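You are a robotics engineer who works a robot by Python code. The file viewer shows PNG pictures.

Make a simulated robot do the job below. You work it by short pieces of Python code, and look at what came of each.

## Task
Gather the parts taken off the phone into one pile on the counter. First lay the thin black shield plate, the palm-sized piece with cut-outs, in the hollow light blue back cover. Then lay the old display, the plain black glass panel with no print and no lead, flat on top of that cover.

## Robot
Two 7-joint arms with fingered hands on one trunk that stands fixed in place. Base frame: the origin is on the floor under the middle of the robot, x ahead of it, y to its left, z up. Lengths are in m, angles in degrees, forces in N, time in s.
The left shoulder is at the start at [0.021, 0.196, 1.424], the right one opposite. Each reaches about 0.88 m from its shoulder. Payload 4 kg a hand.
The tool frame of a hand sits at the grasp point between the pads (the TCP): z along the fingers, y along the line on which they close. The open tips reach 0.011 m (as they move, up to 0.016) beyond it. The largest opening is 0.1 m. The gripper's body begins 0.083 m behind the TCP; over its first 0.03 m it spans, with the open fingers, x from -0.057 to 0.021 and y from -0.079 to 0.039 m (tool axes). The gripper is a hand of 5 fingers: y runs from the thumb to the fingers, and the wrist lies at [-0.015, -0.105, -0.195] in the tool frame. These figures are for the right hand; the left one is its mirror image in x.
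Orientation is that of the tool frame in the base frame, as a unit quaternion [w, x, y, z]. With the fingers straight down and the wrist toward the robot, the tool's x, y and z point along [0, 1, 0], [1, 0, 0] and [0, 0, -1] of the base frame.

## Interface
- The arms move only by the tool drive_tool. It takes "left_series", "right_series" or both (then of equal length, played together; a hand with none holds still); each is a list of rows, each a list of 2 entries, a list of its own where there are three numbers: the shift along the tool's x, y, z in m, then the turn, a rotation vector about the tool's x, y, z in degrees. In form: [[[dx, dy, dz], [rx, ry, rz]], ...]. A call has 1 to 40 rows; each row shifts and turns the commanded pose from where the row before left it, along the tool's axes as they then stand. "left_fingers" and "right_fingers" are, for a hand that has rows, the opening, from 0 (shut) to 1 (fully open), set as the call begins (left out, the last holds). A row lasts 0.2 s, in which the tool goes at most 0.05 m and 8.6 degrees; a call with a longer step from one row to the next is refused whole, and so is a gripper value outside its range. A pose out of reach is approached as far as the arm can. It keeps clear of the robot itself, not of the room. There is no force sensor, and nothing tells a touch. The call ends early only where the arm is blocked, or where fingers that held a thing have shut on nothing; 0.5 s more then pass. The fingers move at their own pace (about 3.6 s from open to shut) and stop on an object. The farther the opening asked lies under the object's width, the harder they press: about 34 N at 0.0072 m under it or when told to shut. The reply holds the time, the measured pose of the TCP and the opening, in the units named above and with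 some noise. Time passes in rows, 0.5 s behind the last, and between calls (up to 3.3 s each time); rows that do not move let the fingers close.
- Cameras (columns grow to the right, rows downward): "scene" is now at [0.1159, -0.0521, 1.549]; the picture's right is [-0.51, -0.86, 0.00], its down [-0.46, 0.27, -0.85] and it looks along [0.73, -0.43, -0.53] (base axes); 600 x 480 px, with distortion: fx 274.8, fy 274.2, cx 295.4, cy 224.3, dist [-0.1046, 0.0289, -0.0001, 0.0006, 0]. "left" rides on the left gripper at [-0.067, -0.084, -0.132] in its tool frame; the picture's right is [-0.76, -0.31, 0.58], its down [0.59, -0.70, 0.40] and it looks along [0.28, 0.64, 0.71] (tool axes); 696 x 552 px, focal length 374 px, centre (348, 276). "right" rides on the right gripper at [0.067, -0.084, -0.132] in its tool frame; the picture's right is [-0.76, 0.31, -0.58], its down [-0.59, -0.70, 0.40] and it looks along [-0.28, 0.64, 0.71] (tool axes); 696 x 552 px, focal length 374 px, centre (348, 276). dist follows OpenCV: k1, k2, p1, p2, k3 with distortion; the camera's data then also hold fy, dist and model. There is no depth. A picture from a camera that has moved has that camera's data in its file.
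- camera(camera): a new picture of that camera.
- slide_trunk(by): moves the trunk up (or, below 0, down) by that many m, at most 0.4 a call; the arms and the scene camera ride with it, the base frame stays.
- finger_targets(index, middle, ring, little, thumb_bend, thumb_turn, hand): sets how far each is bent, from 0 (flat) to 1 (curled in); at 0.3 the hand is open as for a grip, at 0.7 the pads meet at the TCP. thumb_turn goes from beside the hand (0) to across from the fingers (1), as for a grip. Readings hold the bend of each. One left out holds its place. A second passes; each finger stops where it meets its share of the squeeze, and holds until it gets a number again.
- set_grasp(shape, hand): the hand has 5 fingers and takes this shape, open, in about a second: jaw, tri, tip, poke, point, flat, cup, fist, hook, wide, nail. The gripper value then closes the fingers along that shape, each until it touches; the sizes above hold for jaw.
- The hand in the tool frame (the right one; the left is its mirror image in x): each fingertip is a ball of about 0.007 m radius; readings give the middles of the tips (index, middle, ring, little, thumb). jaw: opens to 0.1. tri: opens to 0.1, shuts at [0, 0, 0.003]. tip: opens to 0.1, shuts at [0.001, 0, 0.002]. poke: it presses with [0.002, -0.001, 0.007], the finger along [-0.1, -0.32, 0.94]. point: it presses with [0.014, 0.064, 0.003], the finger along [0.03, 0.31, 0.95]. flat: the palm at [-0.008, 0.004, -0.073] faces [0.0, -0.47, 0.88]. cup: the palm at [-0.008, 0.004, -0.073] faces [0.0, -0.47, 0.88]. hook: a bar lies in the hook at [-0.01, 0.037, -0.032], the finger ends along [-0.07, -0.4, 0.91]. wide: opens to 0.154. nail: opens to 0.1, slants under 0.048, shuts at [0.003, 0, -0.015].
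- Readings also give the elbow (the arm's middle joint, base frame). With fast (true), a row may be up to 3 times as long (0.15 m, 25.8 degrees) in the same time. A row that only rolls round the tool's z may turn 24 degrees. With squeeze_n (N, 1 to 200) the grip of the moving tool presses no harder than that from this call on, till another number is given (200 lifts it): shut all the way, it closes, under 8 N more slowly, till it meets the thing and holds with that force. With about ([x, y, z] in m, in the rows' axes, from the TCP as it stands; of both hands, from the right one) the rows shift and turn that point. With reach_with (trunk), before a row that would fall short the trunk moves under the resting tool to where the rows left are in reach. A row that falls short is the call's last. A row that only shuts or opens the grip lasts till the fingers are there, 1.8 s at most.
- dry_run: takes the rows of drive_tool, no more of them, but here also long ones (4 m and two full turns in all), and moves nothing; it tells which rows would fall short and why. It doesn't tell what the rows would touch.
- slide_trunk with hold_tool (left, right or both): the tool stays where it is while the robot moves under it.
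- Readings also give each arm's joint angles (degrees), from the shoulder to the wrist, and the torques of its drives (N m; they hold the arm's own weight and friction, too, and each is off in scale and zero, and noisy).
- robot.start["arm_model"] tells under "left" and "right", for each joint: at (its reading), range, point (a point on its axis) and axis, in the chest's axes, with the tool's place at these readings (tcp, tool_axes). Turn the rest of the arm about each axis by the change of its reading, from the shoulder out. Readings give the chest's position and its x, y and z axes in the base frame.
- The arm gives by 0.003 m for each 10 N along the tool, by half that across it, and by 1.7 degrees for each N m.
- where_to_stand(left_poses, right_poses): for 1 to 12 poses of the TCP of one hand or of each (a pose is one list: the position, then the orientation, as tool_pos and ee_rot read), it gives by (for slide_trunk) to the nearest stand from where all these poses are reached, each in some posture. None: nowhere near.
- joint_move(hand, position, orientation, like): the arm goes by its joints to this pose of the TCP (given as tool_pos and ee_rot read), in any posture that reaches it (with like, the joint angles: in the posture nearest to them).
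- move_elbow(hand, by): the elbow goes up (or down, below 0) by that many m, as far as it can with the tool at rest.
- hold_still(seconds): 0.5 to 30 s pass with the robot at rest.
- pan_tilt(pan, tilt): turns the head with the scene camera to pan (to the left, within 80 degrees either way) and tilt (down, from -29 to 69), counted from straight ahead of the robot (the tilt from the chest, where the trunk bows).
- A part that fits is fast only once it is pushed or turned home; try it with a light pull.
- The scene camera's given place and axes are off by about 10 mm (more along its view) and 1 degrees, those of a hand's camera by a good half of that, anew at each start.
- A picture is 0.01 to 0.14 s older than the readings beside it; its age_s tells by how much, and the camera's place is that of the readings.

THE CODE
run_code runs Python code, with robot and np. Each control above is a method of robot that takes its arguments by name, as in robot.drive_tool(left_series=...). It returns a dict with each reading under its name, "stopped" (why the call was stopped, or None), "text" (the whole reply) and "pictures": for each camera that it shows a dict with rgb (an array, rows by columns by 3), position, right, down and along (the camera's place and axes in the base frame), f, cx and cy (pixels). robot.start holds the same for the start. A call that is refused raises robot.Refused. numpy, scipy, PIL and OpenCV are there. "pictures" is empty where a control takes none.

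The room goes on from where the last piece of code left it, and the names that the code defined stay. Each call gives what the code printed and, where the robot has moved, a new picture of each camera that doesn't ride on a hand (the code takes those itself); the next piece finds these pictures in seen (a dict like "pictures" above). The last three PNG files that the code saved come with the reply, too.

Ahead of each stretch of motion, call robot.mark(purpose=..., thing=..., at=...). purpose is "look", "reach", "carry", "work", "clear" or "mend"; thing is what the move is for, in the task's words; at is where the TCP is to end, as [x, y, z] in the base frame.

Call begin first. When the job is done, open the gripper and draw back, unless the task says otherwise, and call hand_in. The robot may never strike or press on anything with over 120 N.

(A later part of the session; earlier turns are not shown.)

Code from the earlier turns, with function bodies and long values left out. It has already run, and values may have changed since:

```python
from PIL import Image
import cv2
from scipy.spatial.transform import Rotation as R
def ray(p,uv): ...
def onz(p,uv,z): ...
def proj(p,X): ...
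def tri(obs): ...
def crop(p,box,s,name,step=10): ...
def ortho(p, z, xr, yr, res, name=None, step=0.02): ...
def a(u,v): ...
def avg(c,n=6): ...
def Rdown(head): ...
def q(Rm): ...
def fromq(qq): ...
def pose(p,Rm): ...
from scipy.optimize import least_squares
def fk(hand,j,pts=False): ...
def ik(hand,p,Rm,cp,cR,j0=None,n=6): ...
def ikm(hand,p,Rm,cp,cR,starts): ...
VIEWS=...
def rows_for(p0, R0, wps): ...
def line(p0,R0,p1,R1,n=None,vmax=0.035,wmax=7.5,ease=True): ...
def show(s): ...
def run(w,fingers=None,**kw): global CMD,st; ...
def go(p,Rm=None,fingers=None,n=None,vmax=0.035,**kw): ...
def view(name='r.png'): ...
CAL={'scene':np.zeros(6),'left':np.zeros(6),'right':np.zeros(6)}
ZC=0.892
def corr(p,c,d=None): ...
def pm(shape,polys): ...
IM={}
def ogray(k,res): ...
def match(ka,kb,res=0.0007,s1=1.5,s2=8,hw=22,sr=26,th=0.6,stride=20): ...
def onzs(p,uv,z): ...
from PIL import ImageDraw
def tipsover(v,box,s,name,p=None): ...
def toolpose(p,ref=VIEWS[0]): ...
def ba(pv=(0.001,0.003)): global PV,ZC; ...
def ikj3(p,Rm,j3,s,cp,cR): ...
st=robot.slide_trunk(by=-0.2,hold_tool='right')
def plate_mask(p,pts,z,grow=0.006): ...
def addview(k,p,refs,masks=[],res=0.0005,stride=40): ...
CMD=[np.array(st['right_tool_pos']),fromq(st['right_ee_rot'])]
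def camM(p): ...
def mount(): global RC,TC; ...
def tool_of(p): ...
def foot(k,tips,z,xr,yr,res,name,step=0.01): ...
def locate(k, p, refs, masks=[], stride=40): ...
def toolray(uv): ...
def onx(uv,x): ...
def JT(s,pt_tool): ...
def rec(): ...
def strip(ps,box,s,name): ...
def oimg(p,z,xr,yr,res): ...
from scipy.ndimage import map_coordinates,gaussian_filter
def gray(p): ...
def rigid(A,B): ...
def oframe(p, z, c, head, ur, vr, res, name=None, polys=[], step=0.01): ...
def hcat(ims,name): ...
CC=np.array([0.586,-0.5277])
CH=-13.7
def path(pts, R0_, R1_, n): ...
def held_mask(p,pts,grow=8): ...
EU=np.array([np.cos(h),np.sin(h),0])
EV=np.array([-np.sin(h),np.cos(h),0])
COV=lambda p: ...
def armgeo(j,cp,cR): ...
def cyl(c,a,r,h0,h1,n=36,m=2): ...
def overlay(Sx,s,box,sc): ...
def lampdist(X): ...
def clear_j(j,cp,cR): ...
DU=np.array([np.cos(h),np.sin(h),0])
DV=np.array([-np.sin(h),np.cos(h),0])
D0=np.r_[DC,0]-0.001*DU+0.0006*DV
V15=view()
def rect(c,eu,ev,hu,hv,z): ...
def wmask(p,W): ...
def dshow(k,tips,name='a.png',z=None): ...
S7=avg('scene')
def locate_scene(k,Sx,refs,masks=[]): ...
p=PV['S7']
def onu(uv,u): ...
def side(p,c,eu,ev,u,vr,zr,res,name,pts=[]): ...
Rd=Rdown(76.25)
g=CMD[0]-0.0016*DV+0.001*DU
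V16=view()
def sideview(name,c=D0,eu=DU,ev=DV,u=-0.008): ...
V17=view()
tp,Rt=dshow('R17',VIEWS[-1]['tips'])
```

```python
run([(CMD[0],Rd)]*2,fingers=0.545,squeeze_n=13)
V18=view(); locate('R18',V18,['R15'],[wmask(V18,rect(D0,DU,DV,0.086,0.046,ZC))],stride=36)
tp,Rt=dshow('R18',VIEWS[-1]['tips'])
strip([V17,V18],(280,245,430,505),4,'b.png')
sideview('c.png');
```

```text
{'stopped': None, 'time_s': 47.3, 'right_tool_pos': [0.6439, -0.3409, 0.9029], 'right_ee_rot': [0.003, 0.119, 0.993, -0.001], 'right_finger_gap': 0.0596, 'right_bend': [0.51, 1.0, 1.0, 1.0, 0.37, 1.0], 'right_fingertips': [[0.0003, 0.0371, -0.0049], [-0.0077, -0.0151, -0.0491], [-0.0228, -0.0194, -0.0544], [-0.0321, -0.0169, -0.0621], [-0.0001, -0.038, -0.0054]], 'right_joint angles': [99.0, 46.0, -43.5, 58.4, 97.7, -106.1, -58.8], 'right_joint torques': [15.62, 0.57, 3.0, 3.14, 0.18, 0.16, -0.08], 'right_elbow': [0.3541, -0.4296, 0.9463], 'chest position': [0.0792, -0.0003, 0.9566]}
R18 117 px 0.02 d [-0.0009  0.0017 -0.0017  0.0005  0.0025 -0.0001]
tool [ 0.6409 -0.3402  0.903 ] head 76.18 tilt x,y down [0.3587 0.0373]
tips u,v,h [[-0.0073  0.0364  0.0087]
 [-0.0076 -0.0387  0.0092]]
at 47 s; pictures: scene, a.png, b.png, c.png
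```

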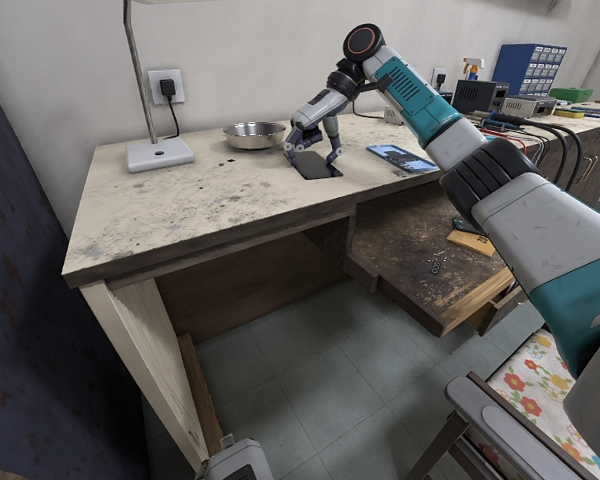

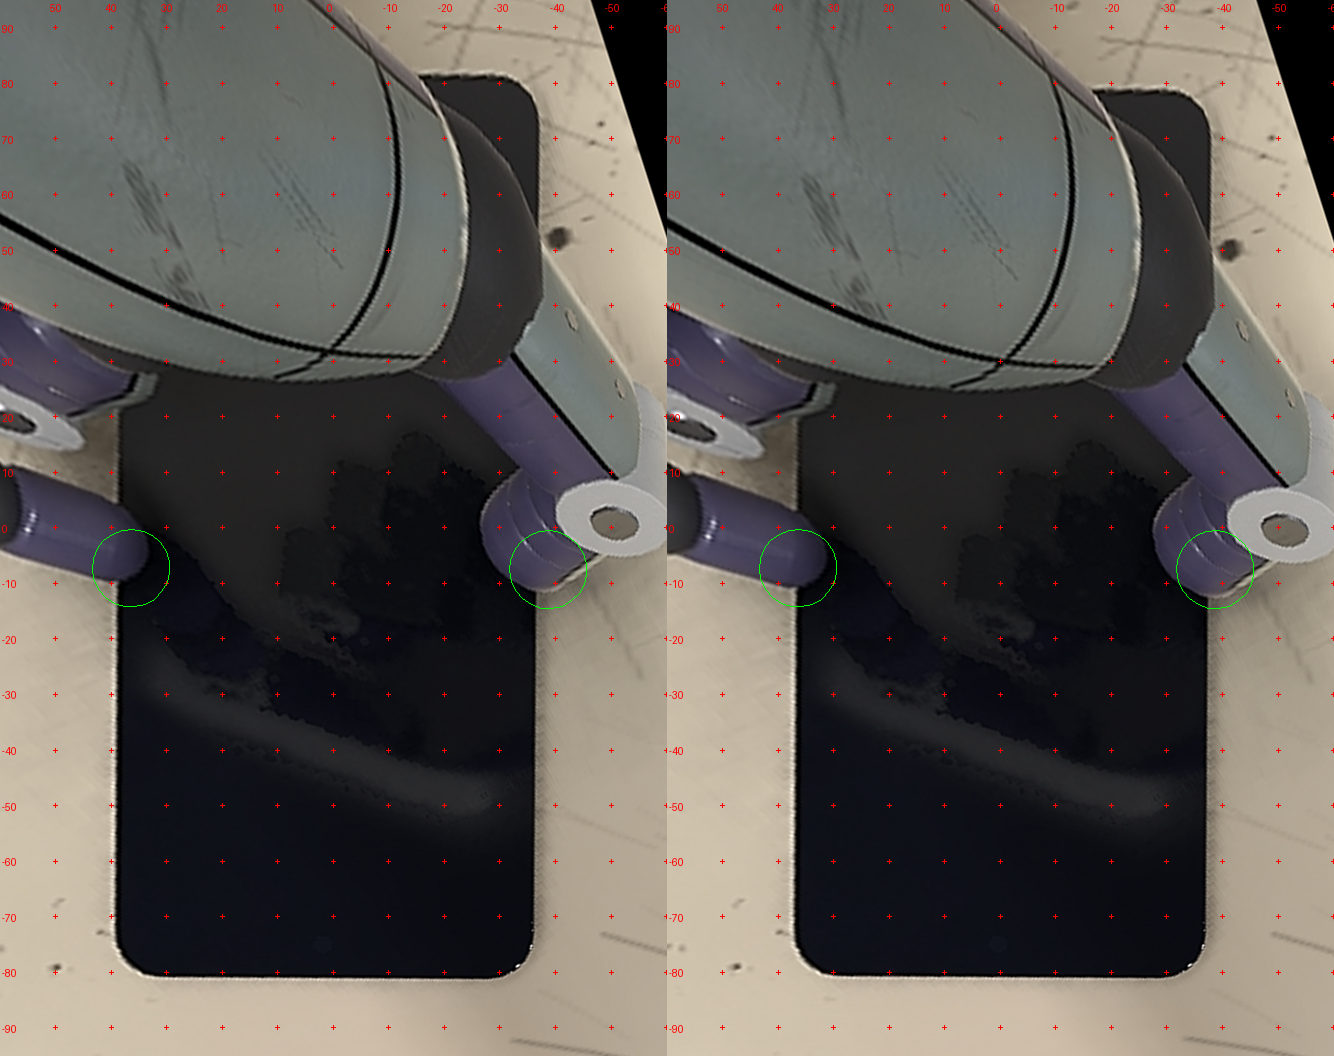

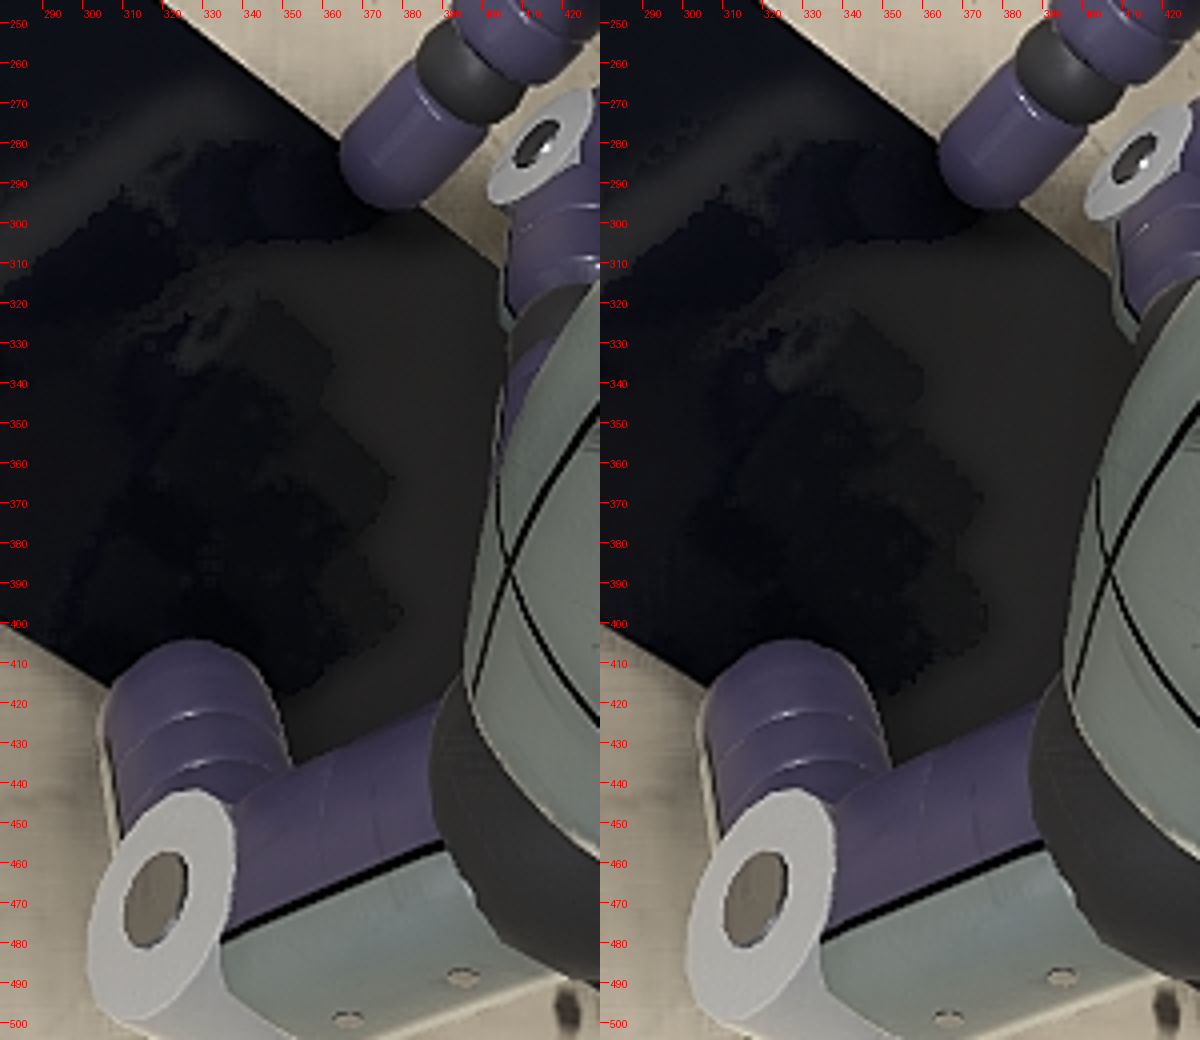

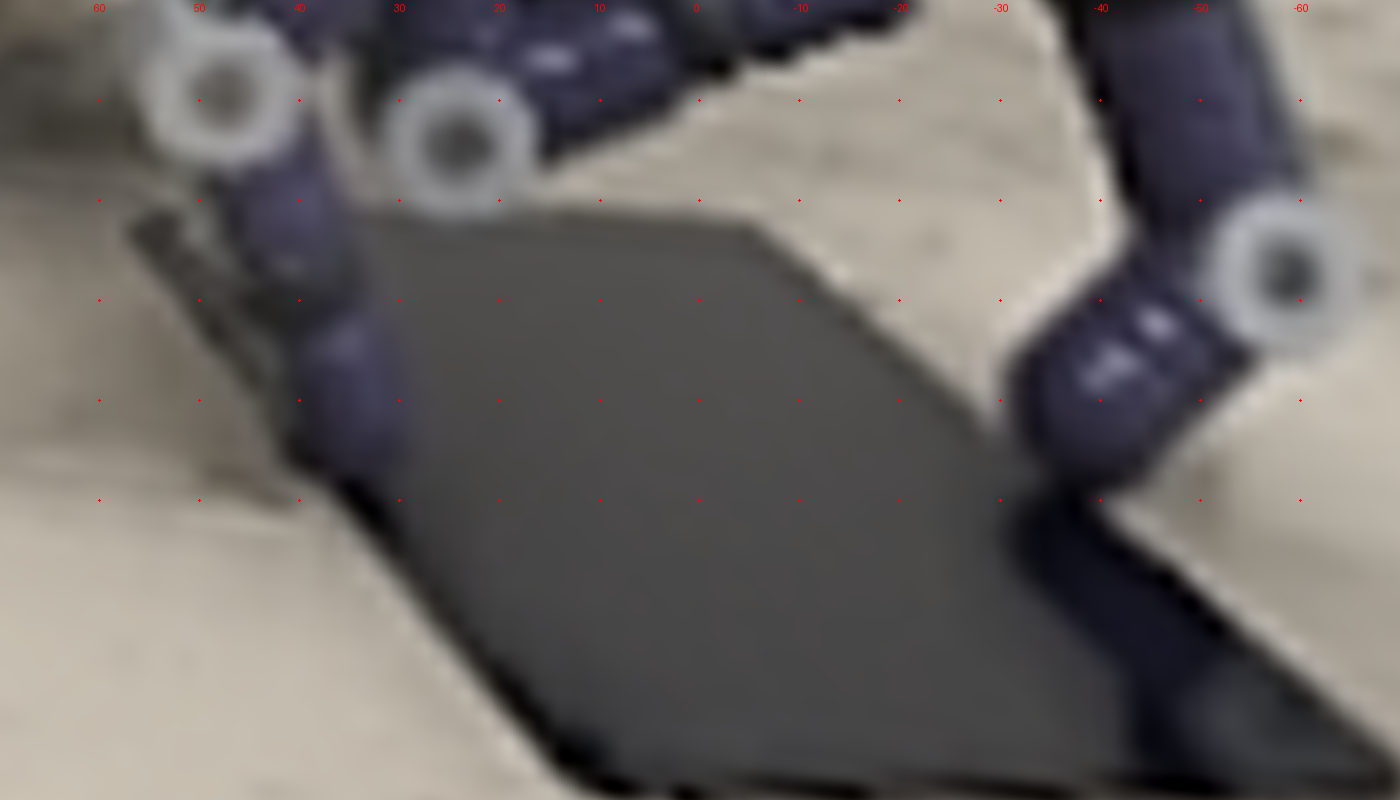

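```python
robot.mark(purpose='carry',thing='old display',at=[0.577,-0.5255,0.91])
run([(g+[0,0,z],Rd) for z in [-0.002,-0.0008]])
V19=view(); locate('R19',V19,['R15'],[wmask(V19,rect(D0,DU,DV,0.086,0.046,ZC))],stride=36)
tp,Rt=dshow('R19',VIEWS[-1]['tips'])
strip([V18,V19],(280,245,430,505),4,'b.png')
sideview('c.png');
```

```text
{'stopped': None, 'time_s': 48.0, 'right_tool_pos': [0.6443, -0.3411, 0.9031], 'right_ee_rot': [0.001, 0.119, 0.993, -0.002], 'right_finger_gap': 0.0601, 'right_bend': [0.51, 1.0, 1.0, 1.0, 0.37, 1.0], 'right_fingertips': [[0.0003, 0.0371, -0.0049], [-0.0092, -0.0144, -0.0486], [-0.0228, -0.0194, -0.0544], [-0.0321, -0.0169, -0.0621], [-0.0001, -0.038, -0.0054]], 'right_joint angles': [99.3, 45.8, -43.6, 58.0, 97.5, -106.3, -58.9], 'right_joint torques': [18.81, 1.3, 4.15, 2.72, 0.23, 0.27, -0.19], 'right_elbow': [0.3538, -0.4285, 0.9445], 'chest position': [0.0792, -0.0003, 0.9565]}
R19 116 px 0.04 d [-0.0019  0.0003 -0.0008  0.0002  0.0026  0.0002]
tool [ 0.6413 -0.3404  0.9032] head 76.2 tilt x,y down [0.197  0.1309]
tips u,v,h [[-0.0069  0.0363  0.0088]
 [-0.0071 -0.0388  0.0095]]
at 48 s; pictures: scene, a.png, b.png, c.png
```

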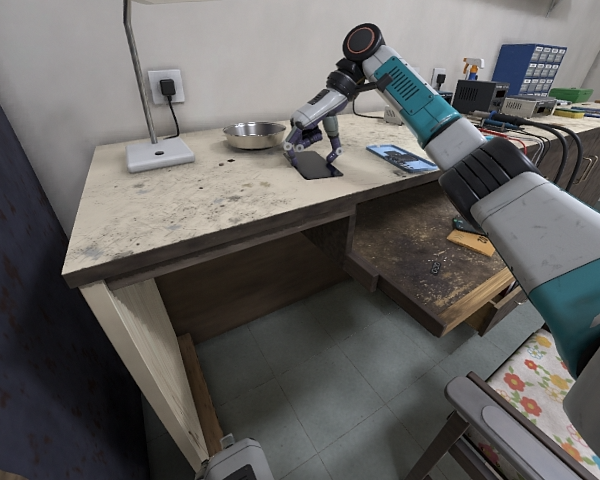

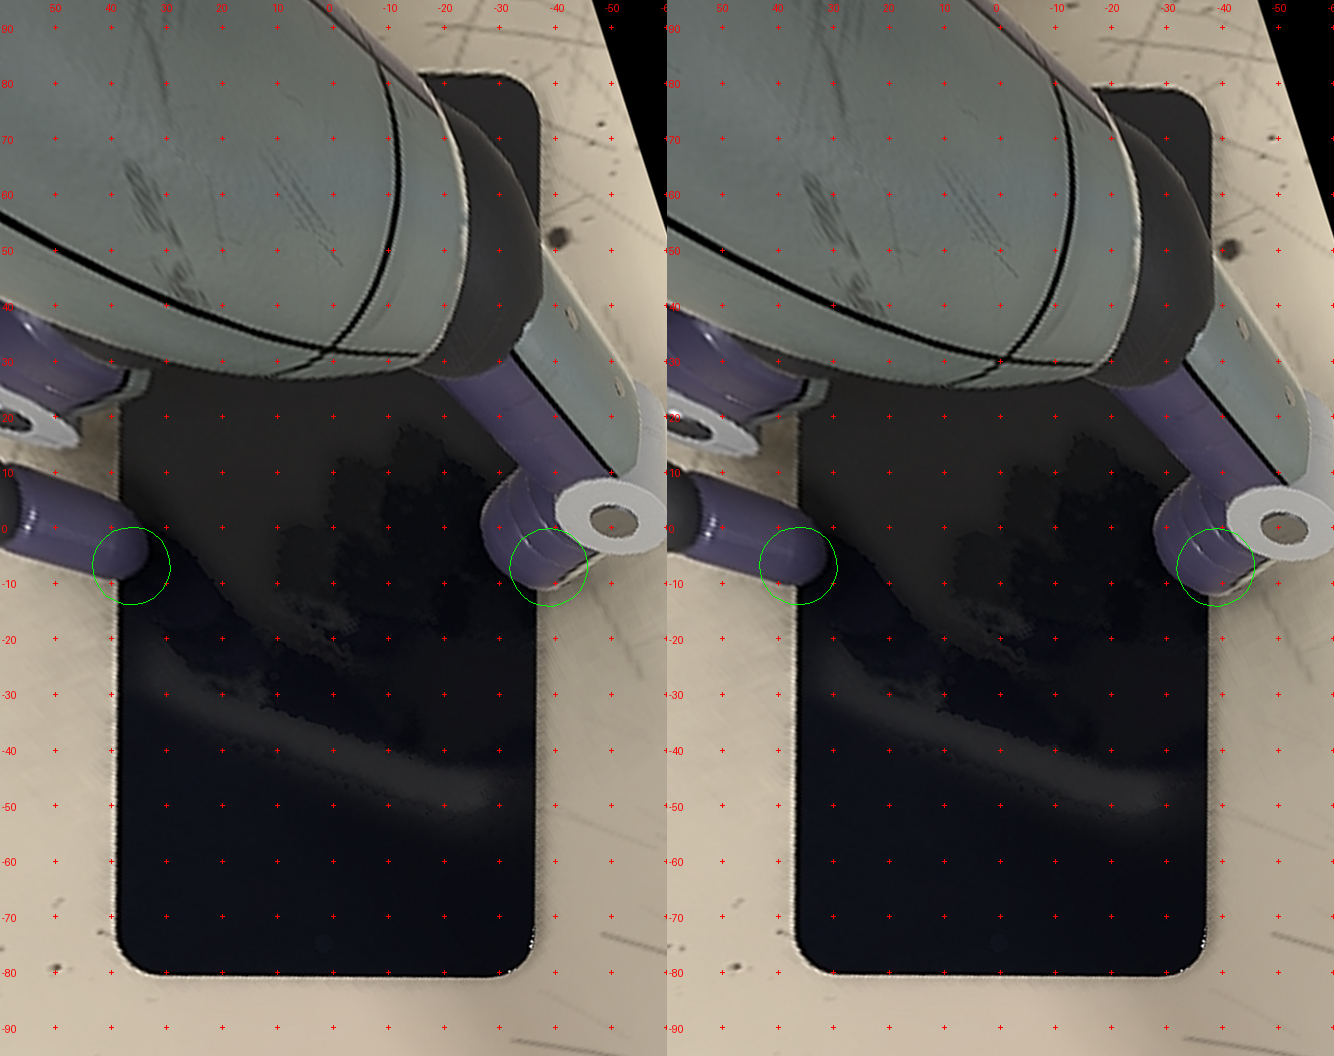

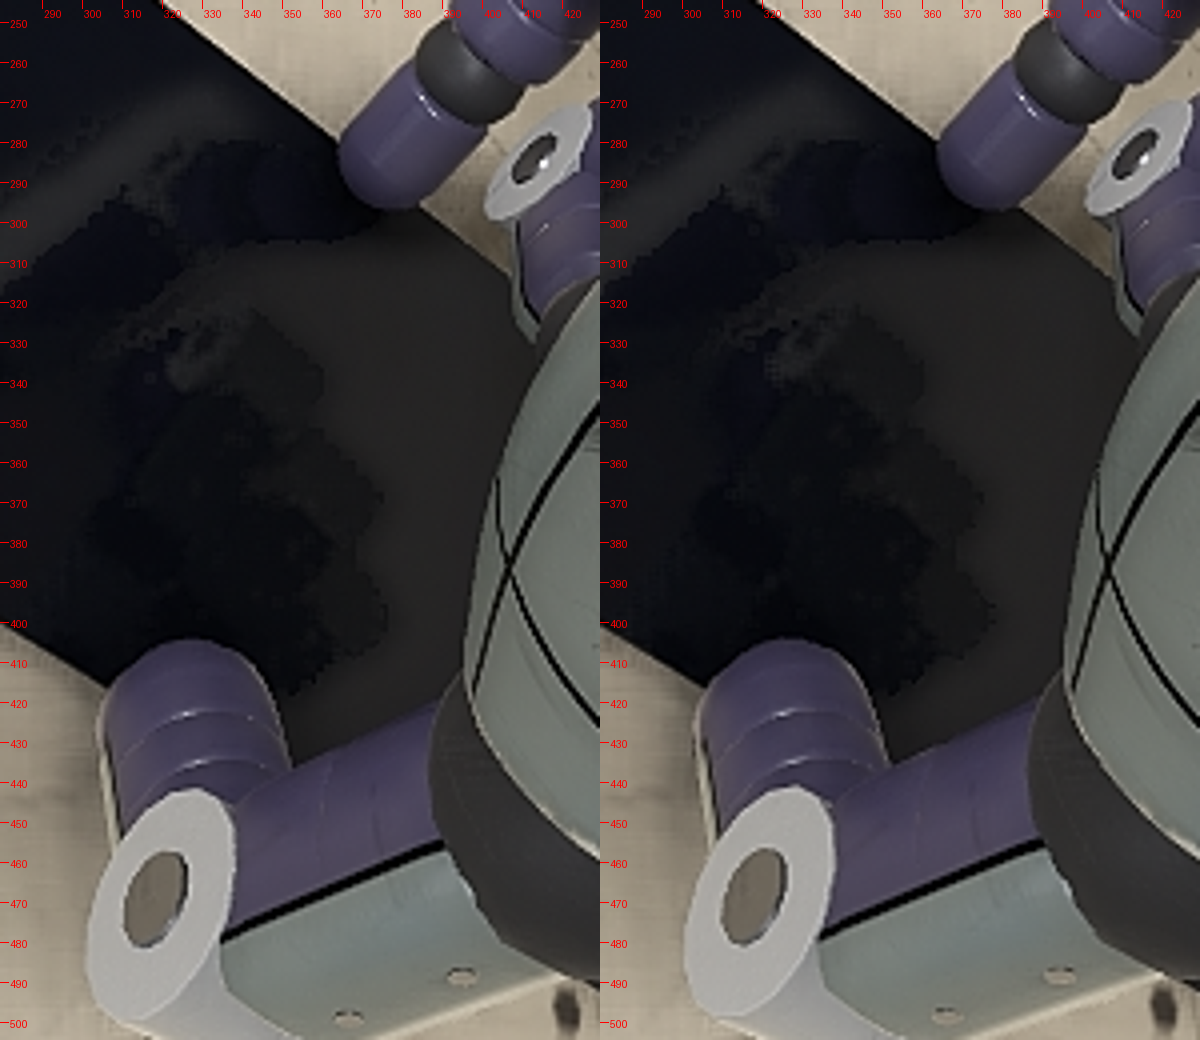

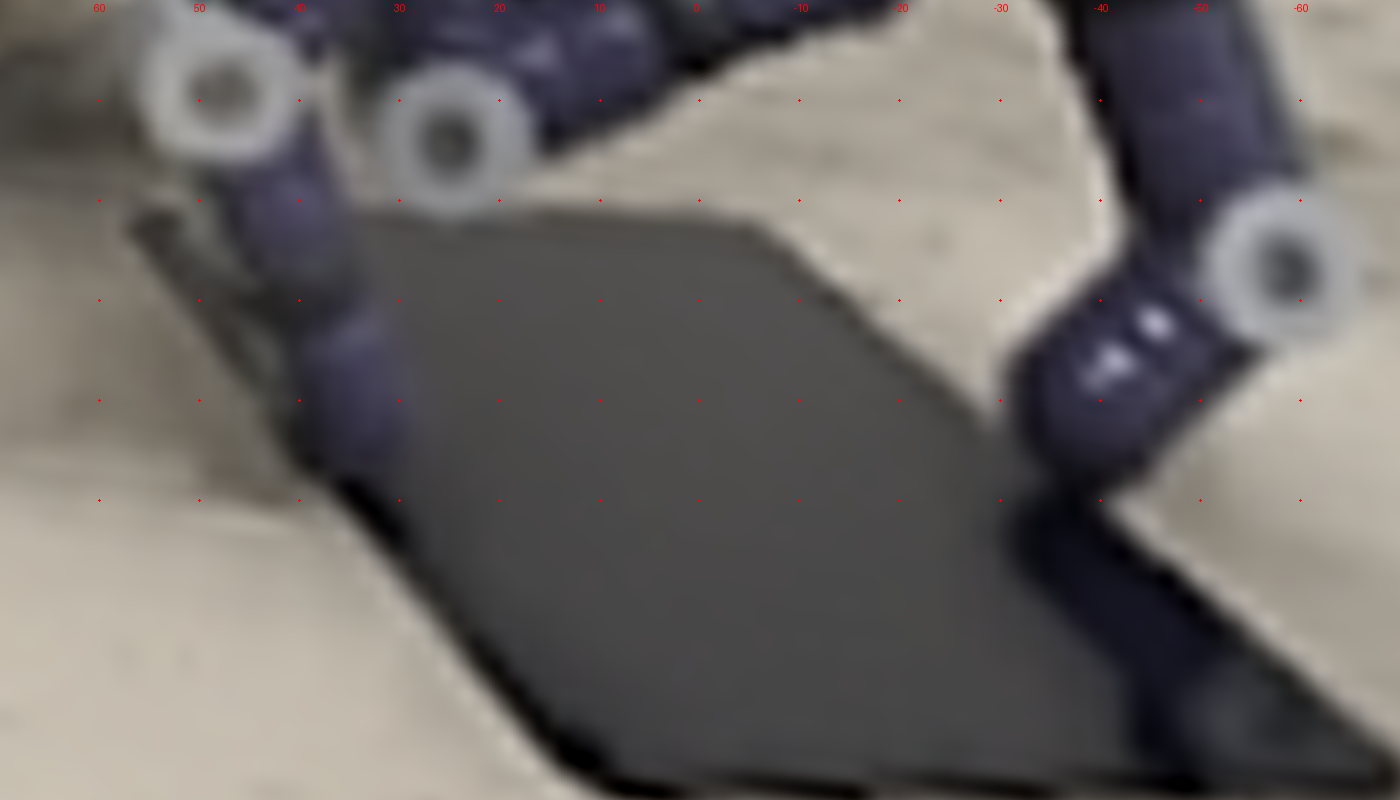

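```python
run([(g+[0,0,z],Rd) for z in [0.001,0.004,0.008]])
V20=view(); locate('R20',V20,['R15'],[wmask(V20,rect(D0,DU,DV,0.092,0.052,ZC+0.005))],stride=36)
tp,Rt=tool_of(PV['R20']); print(tp)
strip([V19,V20],(130,170,480,530),2,'b.png')
sideview('c.png');
```

```text
{'stopped': None, 'time_s': 48.9, 'right_tool_pos': [0.6436, -0.3405, 0.9109], 'right_ee_rot': [0.0, 0.119, 0.993, -0.001], 'right_finger_gap': 0.06, 'right_bend': [0.51, 1.0, 1.0, 1.0, 0.37, 1.0], 'right_fingertips': [[0.0012, 0.0359, -0.0046], [-0.0092, -0.0144, -0.0486], [-0.0228, -0.0194, -0.0544], [-0.0321, -0.0169, -0.0621], [-0.0001, -0.038, -0.0054]], 'right_joint angles': [100.4, 45.4, -43.5, 56.9, 97.4, -107.2, -59.0], 'right_joint torques': [20.71, 0.65, 4.99, 3.52, 0.52, 0.25, -0.03], 'right_elbow': [0.3574, -0.423, 0.9474], 'chest position': [0.0792, -0.0003, 0.9565]}
R20 124 px 0.04 d [-0.0014  0.0016 -0.0018  0.0008 -0.0005  0.001 ]
[ 0.6412 -0.341   0.9112]
at 49 s; pictures: scene, r.png, b.png, c.png
```

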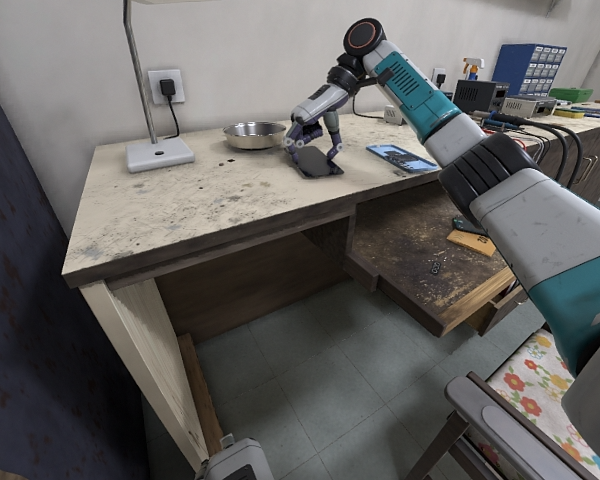

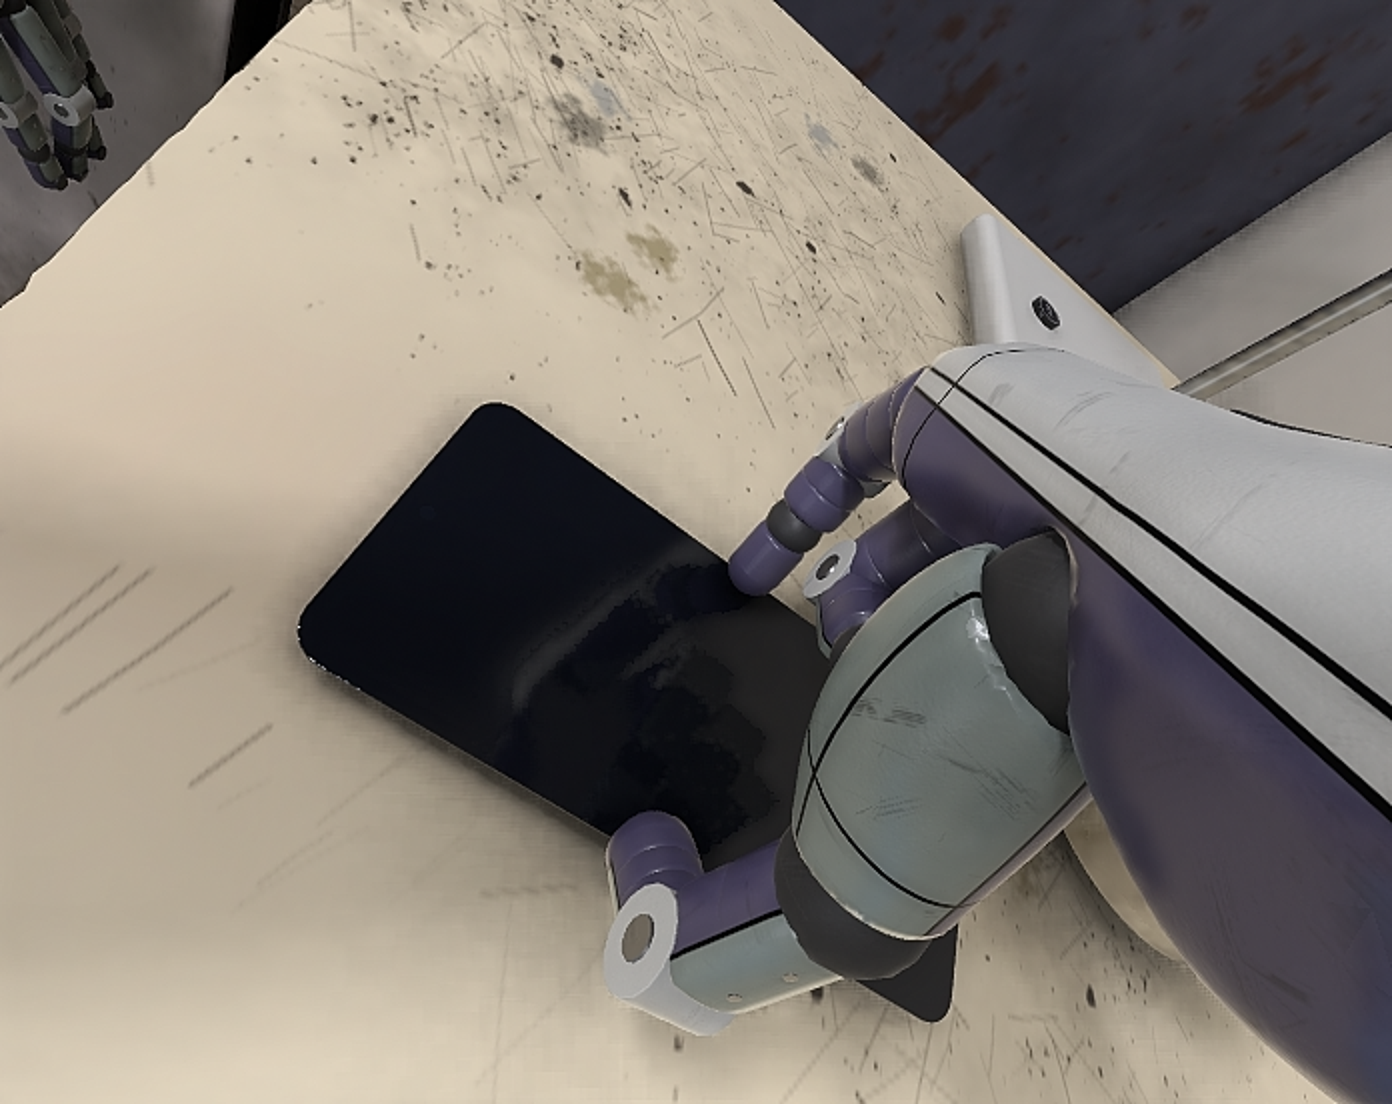

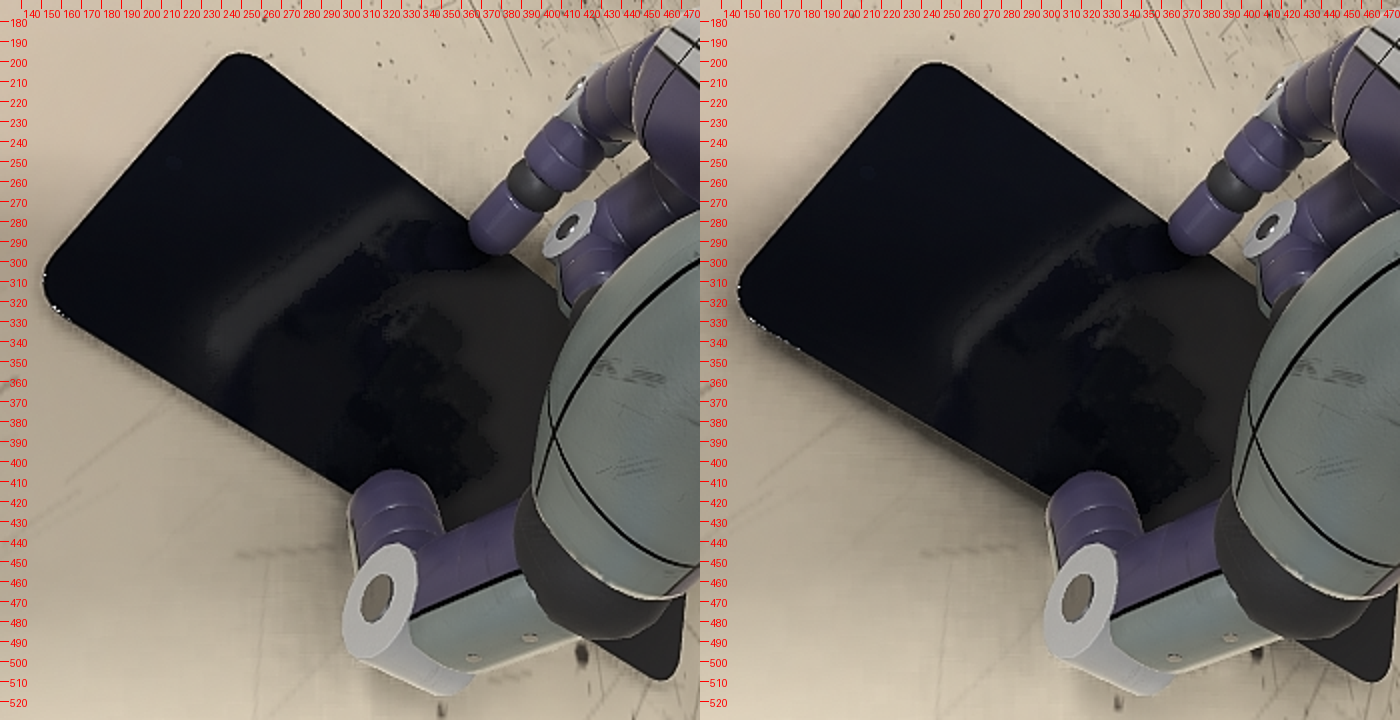

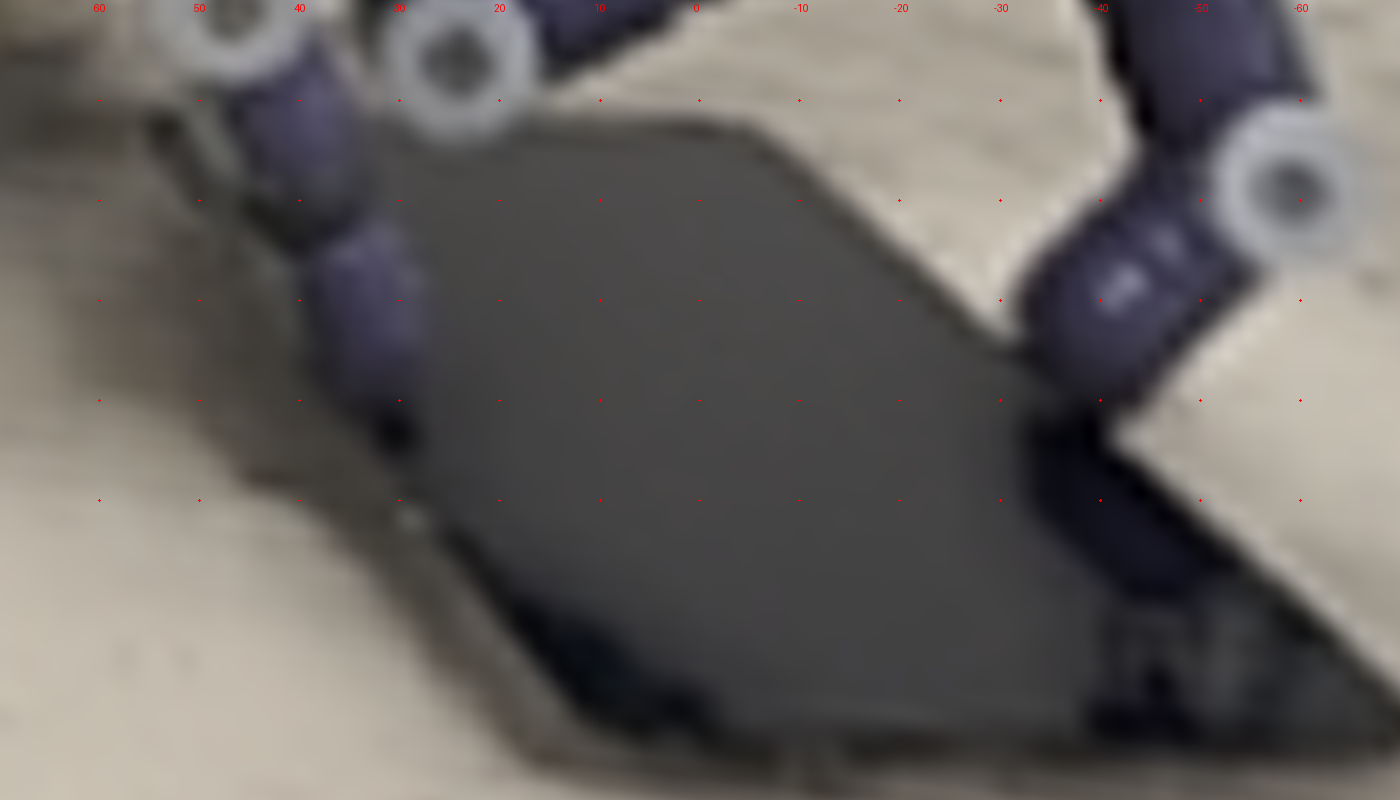

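```python
def rrect(Lh,Wh,r,n=8,m=30):
    pts=[];nr=[]
    cs=[(1,1),(-1,1),(-1,-1),(1,-1)]
    for i,(a,b) in enumerate(cs):
        c=np.array([a*(Lh-r),b*(Wh-r)]); a2,b2=cs[(i+1)%4]; c2=np.array([a2*(Lh-r),b2*(Wh-r)])
        for t in np.linspace(i*np.pi/2,(i+1)*np.pi/2,n): nn=np.array([np.cos(t),np.sin(t)]); pts.append(c+r*nn); nr.append(nn)
        for s in np.linspace(0,1,(2*m if i%2==0 else m))[1:-1]: pts.append(c+s*(c2-c)+r*nn); nr.append(nn)
    return np.array(pts),np.array(nr)
def silh(p,c,Rm,dm):
    pts,nr=rrect(dm[0],dm[1],dm[2]); cam=Rm.inv().apply(p['position']-c)
    facing=((cam[:2]-pts)*nr).sum(1)>0; P3=np.c_[pts,np.where(facing,0.0003,dm[3])]
    uv=proj(p,c+Rm.apply(P3)); tg=proj(p,c+Rm.apply(P3+1e-4*np.c_[-nr[:,1],nr[:,0],0*nr[:,0]]))-uv; o=proj(p,c+Rm.apply(P3+1e-4*np.c_[nr,0*nr[:,0]]))-uv
    n=np.c_[tg[:,1],-tg[:,0]]; n/=np.linalg.norm(n,axis=1)[:,None]; n*=np.sign((n*o).sum(1))[:,None]; return uv,n
HMD=[(358,280),(400,205),(460,170),(696,170),(696,552),(540,552),(530,410),(480,468),(455,494),(420,496),(370,520),(335,525),(296,495),(296,415),(325,400),(385,410),(385,305)]
def fitdisp(views,c,Rm,dm,free='pose'):
    dm=np.array(dm,float)
    for sr in [8,4,2.5]:
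        E=[]
        for p,mk in views:
            uv,n=silh(p,c,Rm,dm); g_=gaussian_filter(p['rgb'].astype(float).mean(2),0.6); s=np.arange(-sr,sr+.01,0.1); Q=uv[:,None]+s[None,:,None]*n[:,None]
            pr=map_coordinates(g_,[Q[...,1],Q[...,0]],order=3,mode='nearest'); gr=np.gradient(pr,0.1,axis=1); k=gr.argmax(1)
            ok=(gr.max(1)>10)&(k>0)&(k<len(s)-1)&(map_coordinates(mk,[uv[:,1],uv[:,0]],order=0)>0); E.append((p,Q[np.arange(len(k)),k],n,ok))
        def un(x):
            if free=='pose': return c+x[:3],Rm*R.from_rotvec(x[3:6]),dm
            return c+[x[0],x[1],0],Rm*R.from_rotvec([0,0,x[2]]),dm+[x[3],x[4],x[5],0]
        f=lambda x:np.concatenate([((silh(p,*un(x))[0]-e)*n).sum(1)[ok] for p,e,n,ok in E])
        r=least_squares(f,np.zeros(6),loss='cauchy',f_scale=0.5 if sr<8 else 2,x_scale=0.002); c,Rm,dm=un(r.x)
    print('n',[int(e[3].sum()) for e in E],'res',np.median(np.abs(r.fun)).round(2),'c',c-[0,0,ZC],'yaw,pitch,roll',Rm.as_euler('ZYX',degrees=True).round(2),'dims',dm); return c,Rm,dm
mh=pm((552,696),[HMD])
c0,R0d,DM=fitdisp([(PV['R16'],mh),(PV['R15'],mh)],D0+[0,0,ZC]-0.001*DU,R.from_euler('z',-13.75,degrees=True),[0.08,0.0365,0.007,0.0023],'dims')
V21=avg('right',4); S8=avg('scene'); p8=dict(PV['S7']); p8['rgb']=S8['rgb']
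locate('R21',V21,['R15'],[wmask(V21,rect(D0,DU,DV,0.092,0.052,ZC+0.005))],stride=36)
ms=pm((480,600),[[(275,120),(300,120),(300,152),(299,172),(275,165)],[(324,140),(345,140),(345,160),(330,166),(324,162)]])
c1,R1d,_=fitdisp([(PV['R20'],mh)],c0+[0,0,0.008],R0d,DM)
c1,R1d,_=fitdisp([(PV['R21'],mh)],c1,R1d,DM)
fitdisp([(PV['R21'],mh),(p8,ms)],c1,R1d,DM)
tp,Rt=tool_of(PV['R21']); DT=(Rt.inv().apply(c1-tp),Rt.inv()*R1d); print(DT[0])
```

```text
n [107, 118] res 0.1 c [ 0.6476 -0.3409  0.    ] yaw,pitch,roll [-13.72   0.     0.  ] dims [0.0801 0.0367 0.0079 0.0023]
R21 125 px 0.04 d [-0.0014  0.0016 -0.0018  0.0007 -0.0004  0.001 ]
n [109] res 0.1 c [ 0.6476 -0.3421  0.0078] yaw,pitch,roll [-13.65  -2.48   0.31] dims [0.0801 0.0367 0.0079 0.0023]
n [109] res 0.09 c [ 0.6476 -0.3421  0.0078] yaw,pitch,roll [-13.66  -2.48   0.3 ] dims [0.0801 0.0367 0.0079 0.0023]
n [109, 100] res 0.09 c [ 0.6476 -0.3421  0.0078] yaw,pitch,roll [-13.64  -2.46   0.32] dims [0.0801 0.0367 0.0079 0.0023]
[-0.0065  0.0005  0.0042]
at 49 s; pictures: none, as the robot has not moved
```

```python
C0=np.r_[CC,ZC]+0.00085*EU+0.0003*EV
def tool_for(c,Rm):
    Rt_=Rm*DT[1].inv(); return c-Rt_.apply(DT[0]),Rt_
dP=CMD[0]-tp; dR=Rt.inv()*CMD[1]; print(dP,np.degrees(dR.as_rotvec()))
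cp=np.array(st['chest position']); cR=np.array(st['chest axes']).T
for pitch in [0,-1.2,-2.46]:
    for du in [-0.003,-0.006]:
        Rm=R.from_euler('ZYX',[CH-2.2,pitch,0],degrees=True); a_,b_=tool_for(C0+du*EU+[0,0,0.007],Rm); a_=a_+dP; b_=b_*dR
        hv=a_+[0,0,0.006]; w=path([CMD[0],CMD[0]+[-0.012,-0.03,0.02],hv+[0.005,0.03,0.008],hv],CMD[1],b_,12)+[(a_,b_)]
        print(pitch,du,a_,ikm('right',a_-dP,b_,cp,cR,[st['right_joint angles']]),robot.dry_run(right_series=rows_for(CMD[0],CMD[1],w))['text'].split('\n')[0])
```

```text
[ 0.0016 -0.0003 -0.0008] [ 0.0327  0.1662 -0.0265]
0 -0.003 [ 0.5794 -0.5259  0.9099] [(np.float64(0.0), array([ 129.,   49., -118.,   17.,  141., -112.,  -96.]))] every row is in reach
0 -0.006 [ 0.5764 -0.5252  0.9099] [(np.float64(0.0), array([ 131.,   51., -119.,   23.,  142., -110.,  -94.]))] every row is in reach
-1.2 -0.003 [ 0.5793 -0.5259  0.9097] [(np.float64(0.0), array([ 131.,   52., -120.,   24.,  142., -108.,  -94.]))] every row is in reach
-1.2 -0.006 [ 0.5763 -0.5252  0.9097] [(np.float64(0.0), array([ 133.,   53., -121.,   27.,  142., -107.,  -93.]))] every row is in reach
-2.46 -0.003 [ 0.5792 -0.5259  0.9096] [(np.float64(0.0), array([ 133.,   54., -121.,   29.,  142., -105.,  -93.]))] every row is in reach
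-2.46 -0.006 [ 0.5763 -0.5252  0.9096] [(np.float64(0.0), array([ 134.,   55., -122.,   31.,  142., -105.,  -93.]))] every row is in reach
at 49 s; pictures: scene
```

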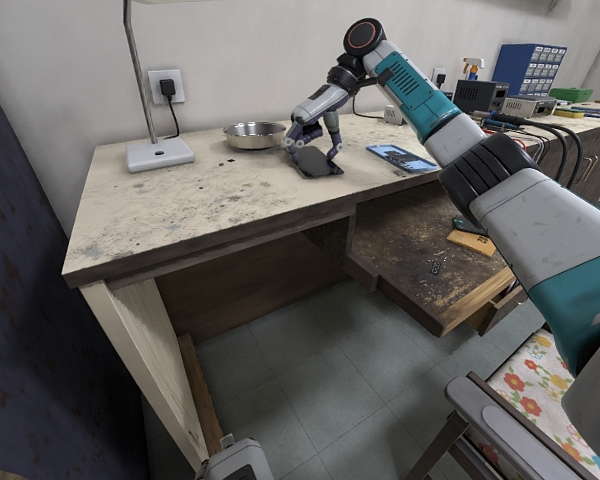

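```python
RT_=R.from_euler('ZYX',[CH-2.2,-1.2,0],degrees=True); CT=C0-0.003*EU+[0,0,0.007]
a_,b_=tool_for(CT,RT_); a_=a_+dP; b_=b_*dR; hv=a_+[-0.001,0,0.009]
robot.mark(purpose='carry',thing='old display',at=a_.tolist())
run(path([CMD[0],CMD[0]+[-0.015,-0.03,0.022],hv+[0.003,0.035,0.008],hv],CMD[1],b_,13))
V22=view(); S9=avg('scene'); p9=dict(PV['S7']); p9['rgb']=S9['rgb']
locate('R22',V22,['R12','R14','R0'],[wmask(V22,rect(C0,EU,EV,0.095,0.05,ZC+0.004)),wmask(V22,rect(C0,EU,EV,0.092,0.046,ZC+0.018))],stride=30)
tp,Rt=tool_of(PV['R22']); print(tp,CMD[0])
c2,R2d,_=fitdisp([(PV['R22'],mh)],tp+Rt.apply(DT[0]),Rt*DT[1],DM); print('pred',tp+Rt.apply(DT[0])-[0,0,ZC],(Rt*DT[1]).as_euler('ZYX',degrees=True))
print('u,v',(c2-C0)@EU,(c2-C0)@EV)
def outl(c,Rm): pts=rrect(*DM[:3])[0]; return c+Rm.apply(np.c_[pts,0*pts[:,0]])
hcat([oframe(PV[k],ZC+0.007,CC,CH,(-0.095,0.095),(-0.05,0.05),0.00018,polys=[outl(c2,R2d)]) for k in ['R14','R22']],'a.png')
crop(S9,(355,120,455,185),12,'c.png')
```

```text
{'stopped': None, 'time_s': 51.8, 'right_tool_pos': [0.5801, -0.5251, 0.9164], 'right_ee_rot': [-0.01, 0.141, 0.99, 0.0], 'right_finger_gap': 0.06, 'right_bend': [0.51, 1.0, 1.0, 1.0, 0.37, 1.0], 'right_fingertips': [[0.0012, 0.0359, -0.0046], [-0.0092, -0.0144, -0.0486], [-0.0221, -0.0192, -0.0555], [-0.0329, -0.0177, -0.0625], [0.0009, -0.0386, -0.0058]], 'right_joint angles': [119.3, 51.8, -69.8, 23.0, 103.6, -115.8, -89.5], 'right_joint torques': [17.79, -3.56, 2.89, 3.46, 0.53, -0.08, -0.03], 'right_elbow': [0.3218, -0.4479, 1.0205], 'chest position': [0.081, 0.0002, 0.9579]}
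R22 133 px 0.07 d [-0.0006  0.0006 -0.0015  0.0007 -0.0001  0.0033]
[ 0.5763 -0.5252  0.9177] [ 0.5783 -0.5259  0.9187]
n [110] res 0.1 c [ 0.5822 -0.5263  0.0141] yaw,pitch,roll [-16.88  -1.08   0.41] dims [0.0801 0.0367 0.0079 0.0023]
pred [ 0.5826 -0.5265  0.0141] [-16.1485  -1.2077   0.2679]
u,v -0.004872103447763489 0.0001121147871125447
at 52 s; pictures: scene, r.png, a.png, c.png
```

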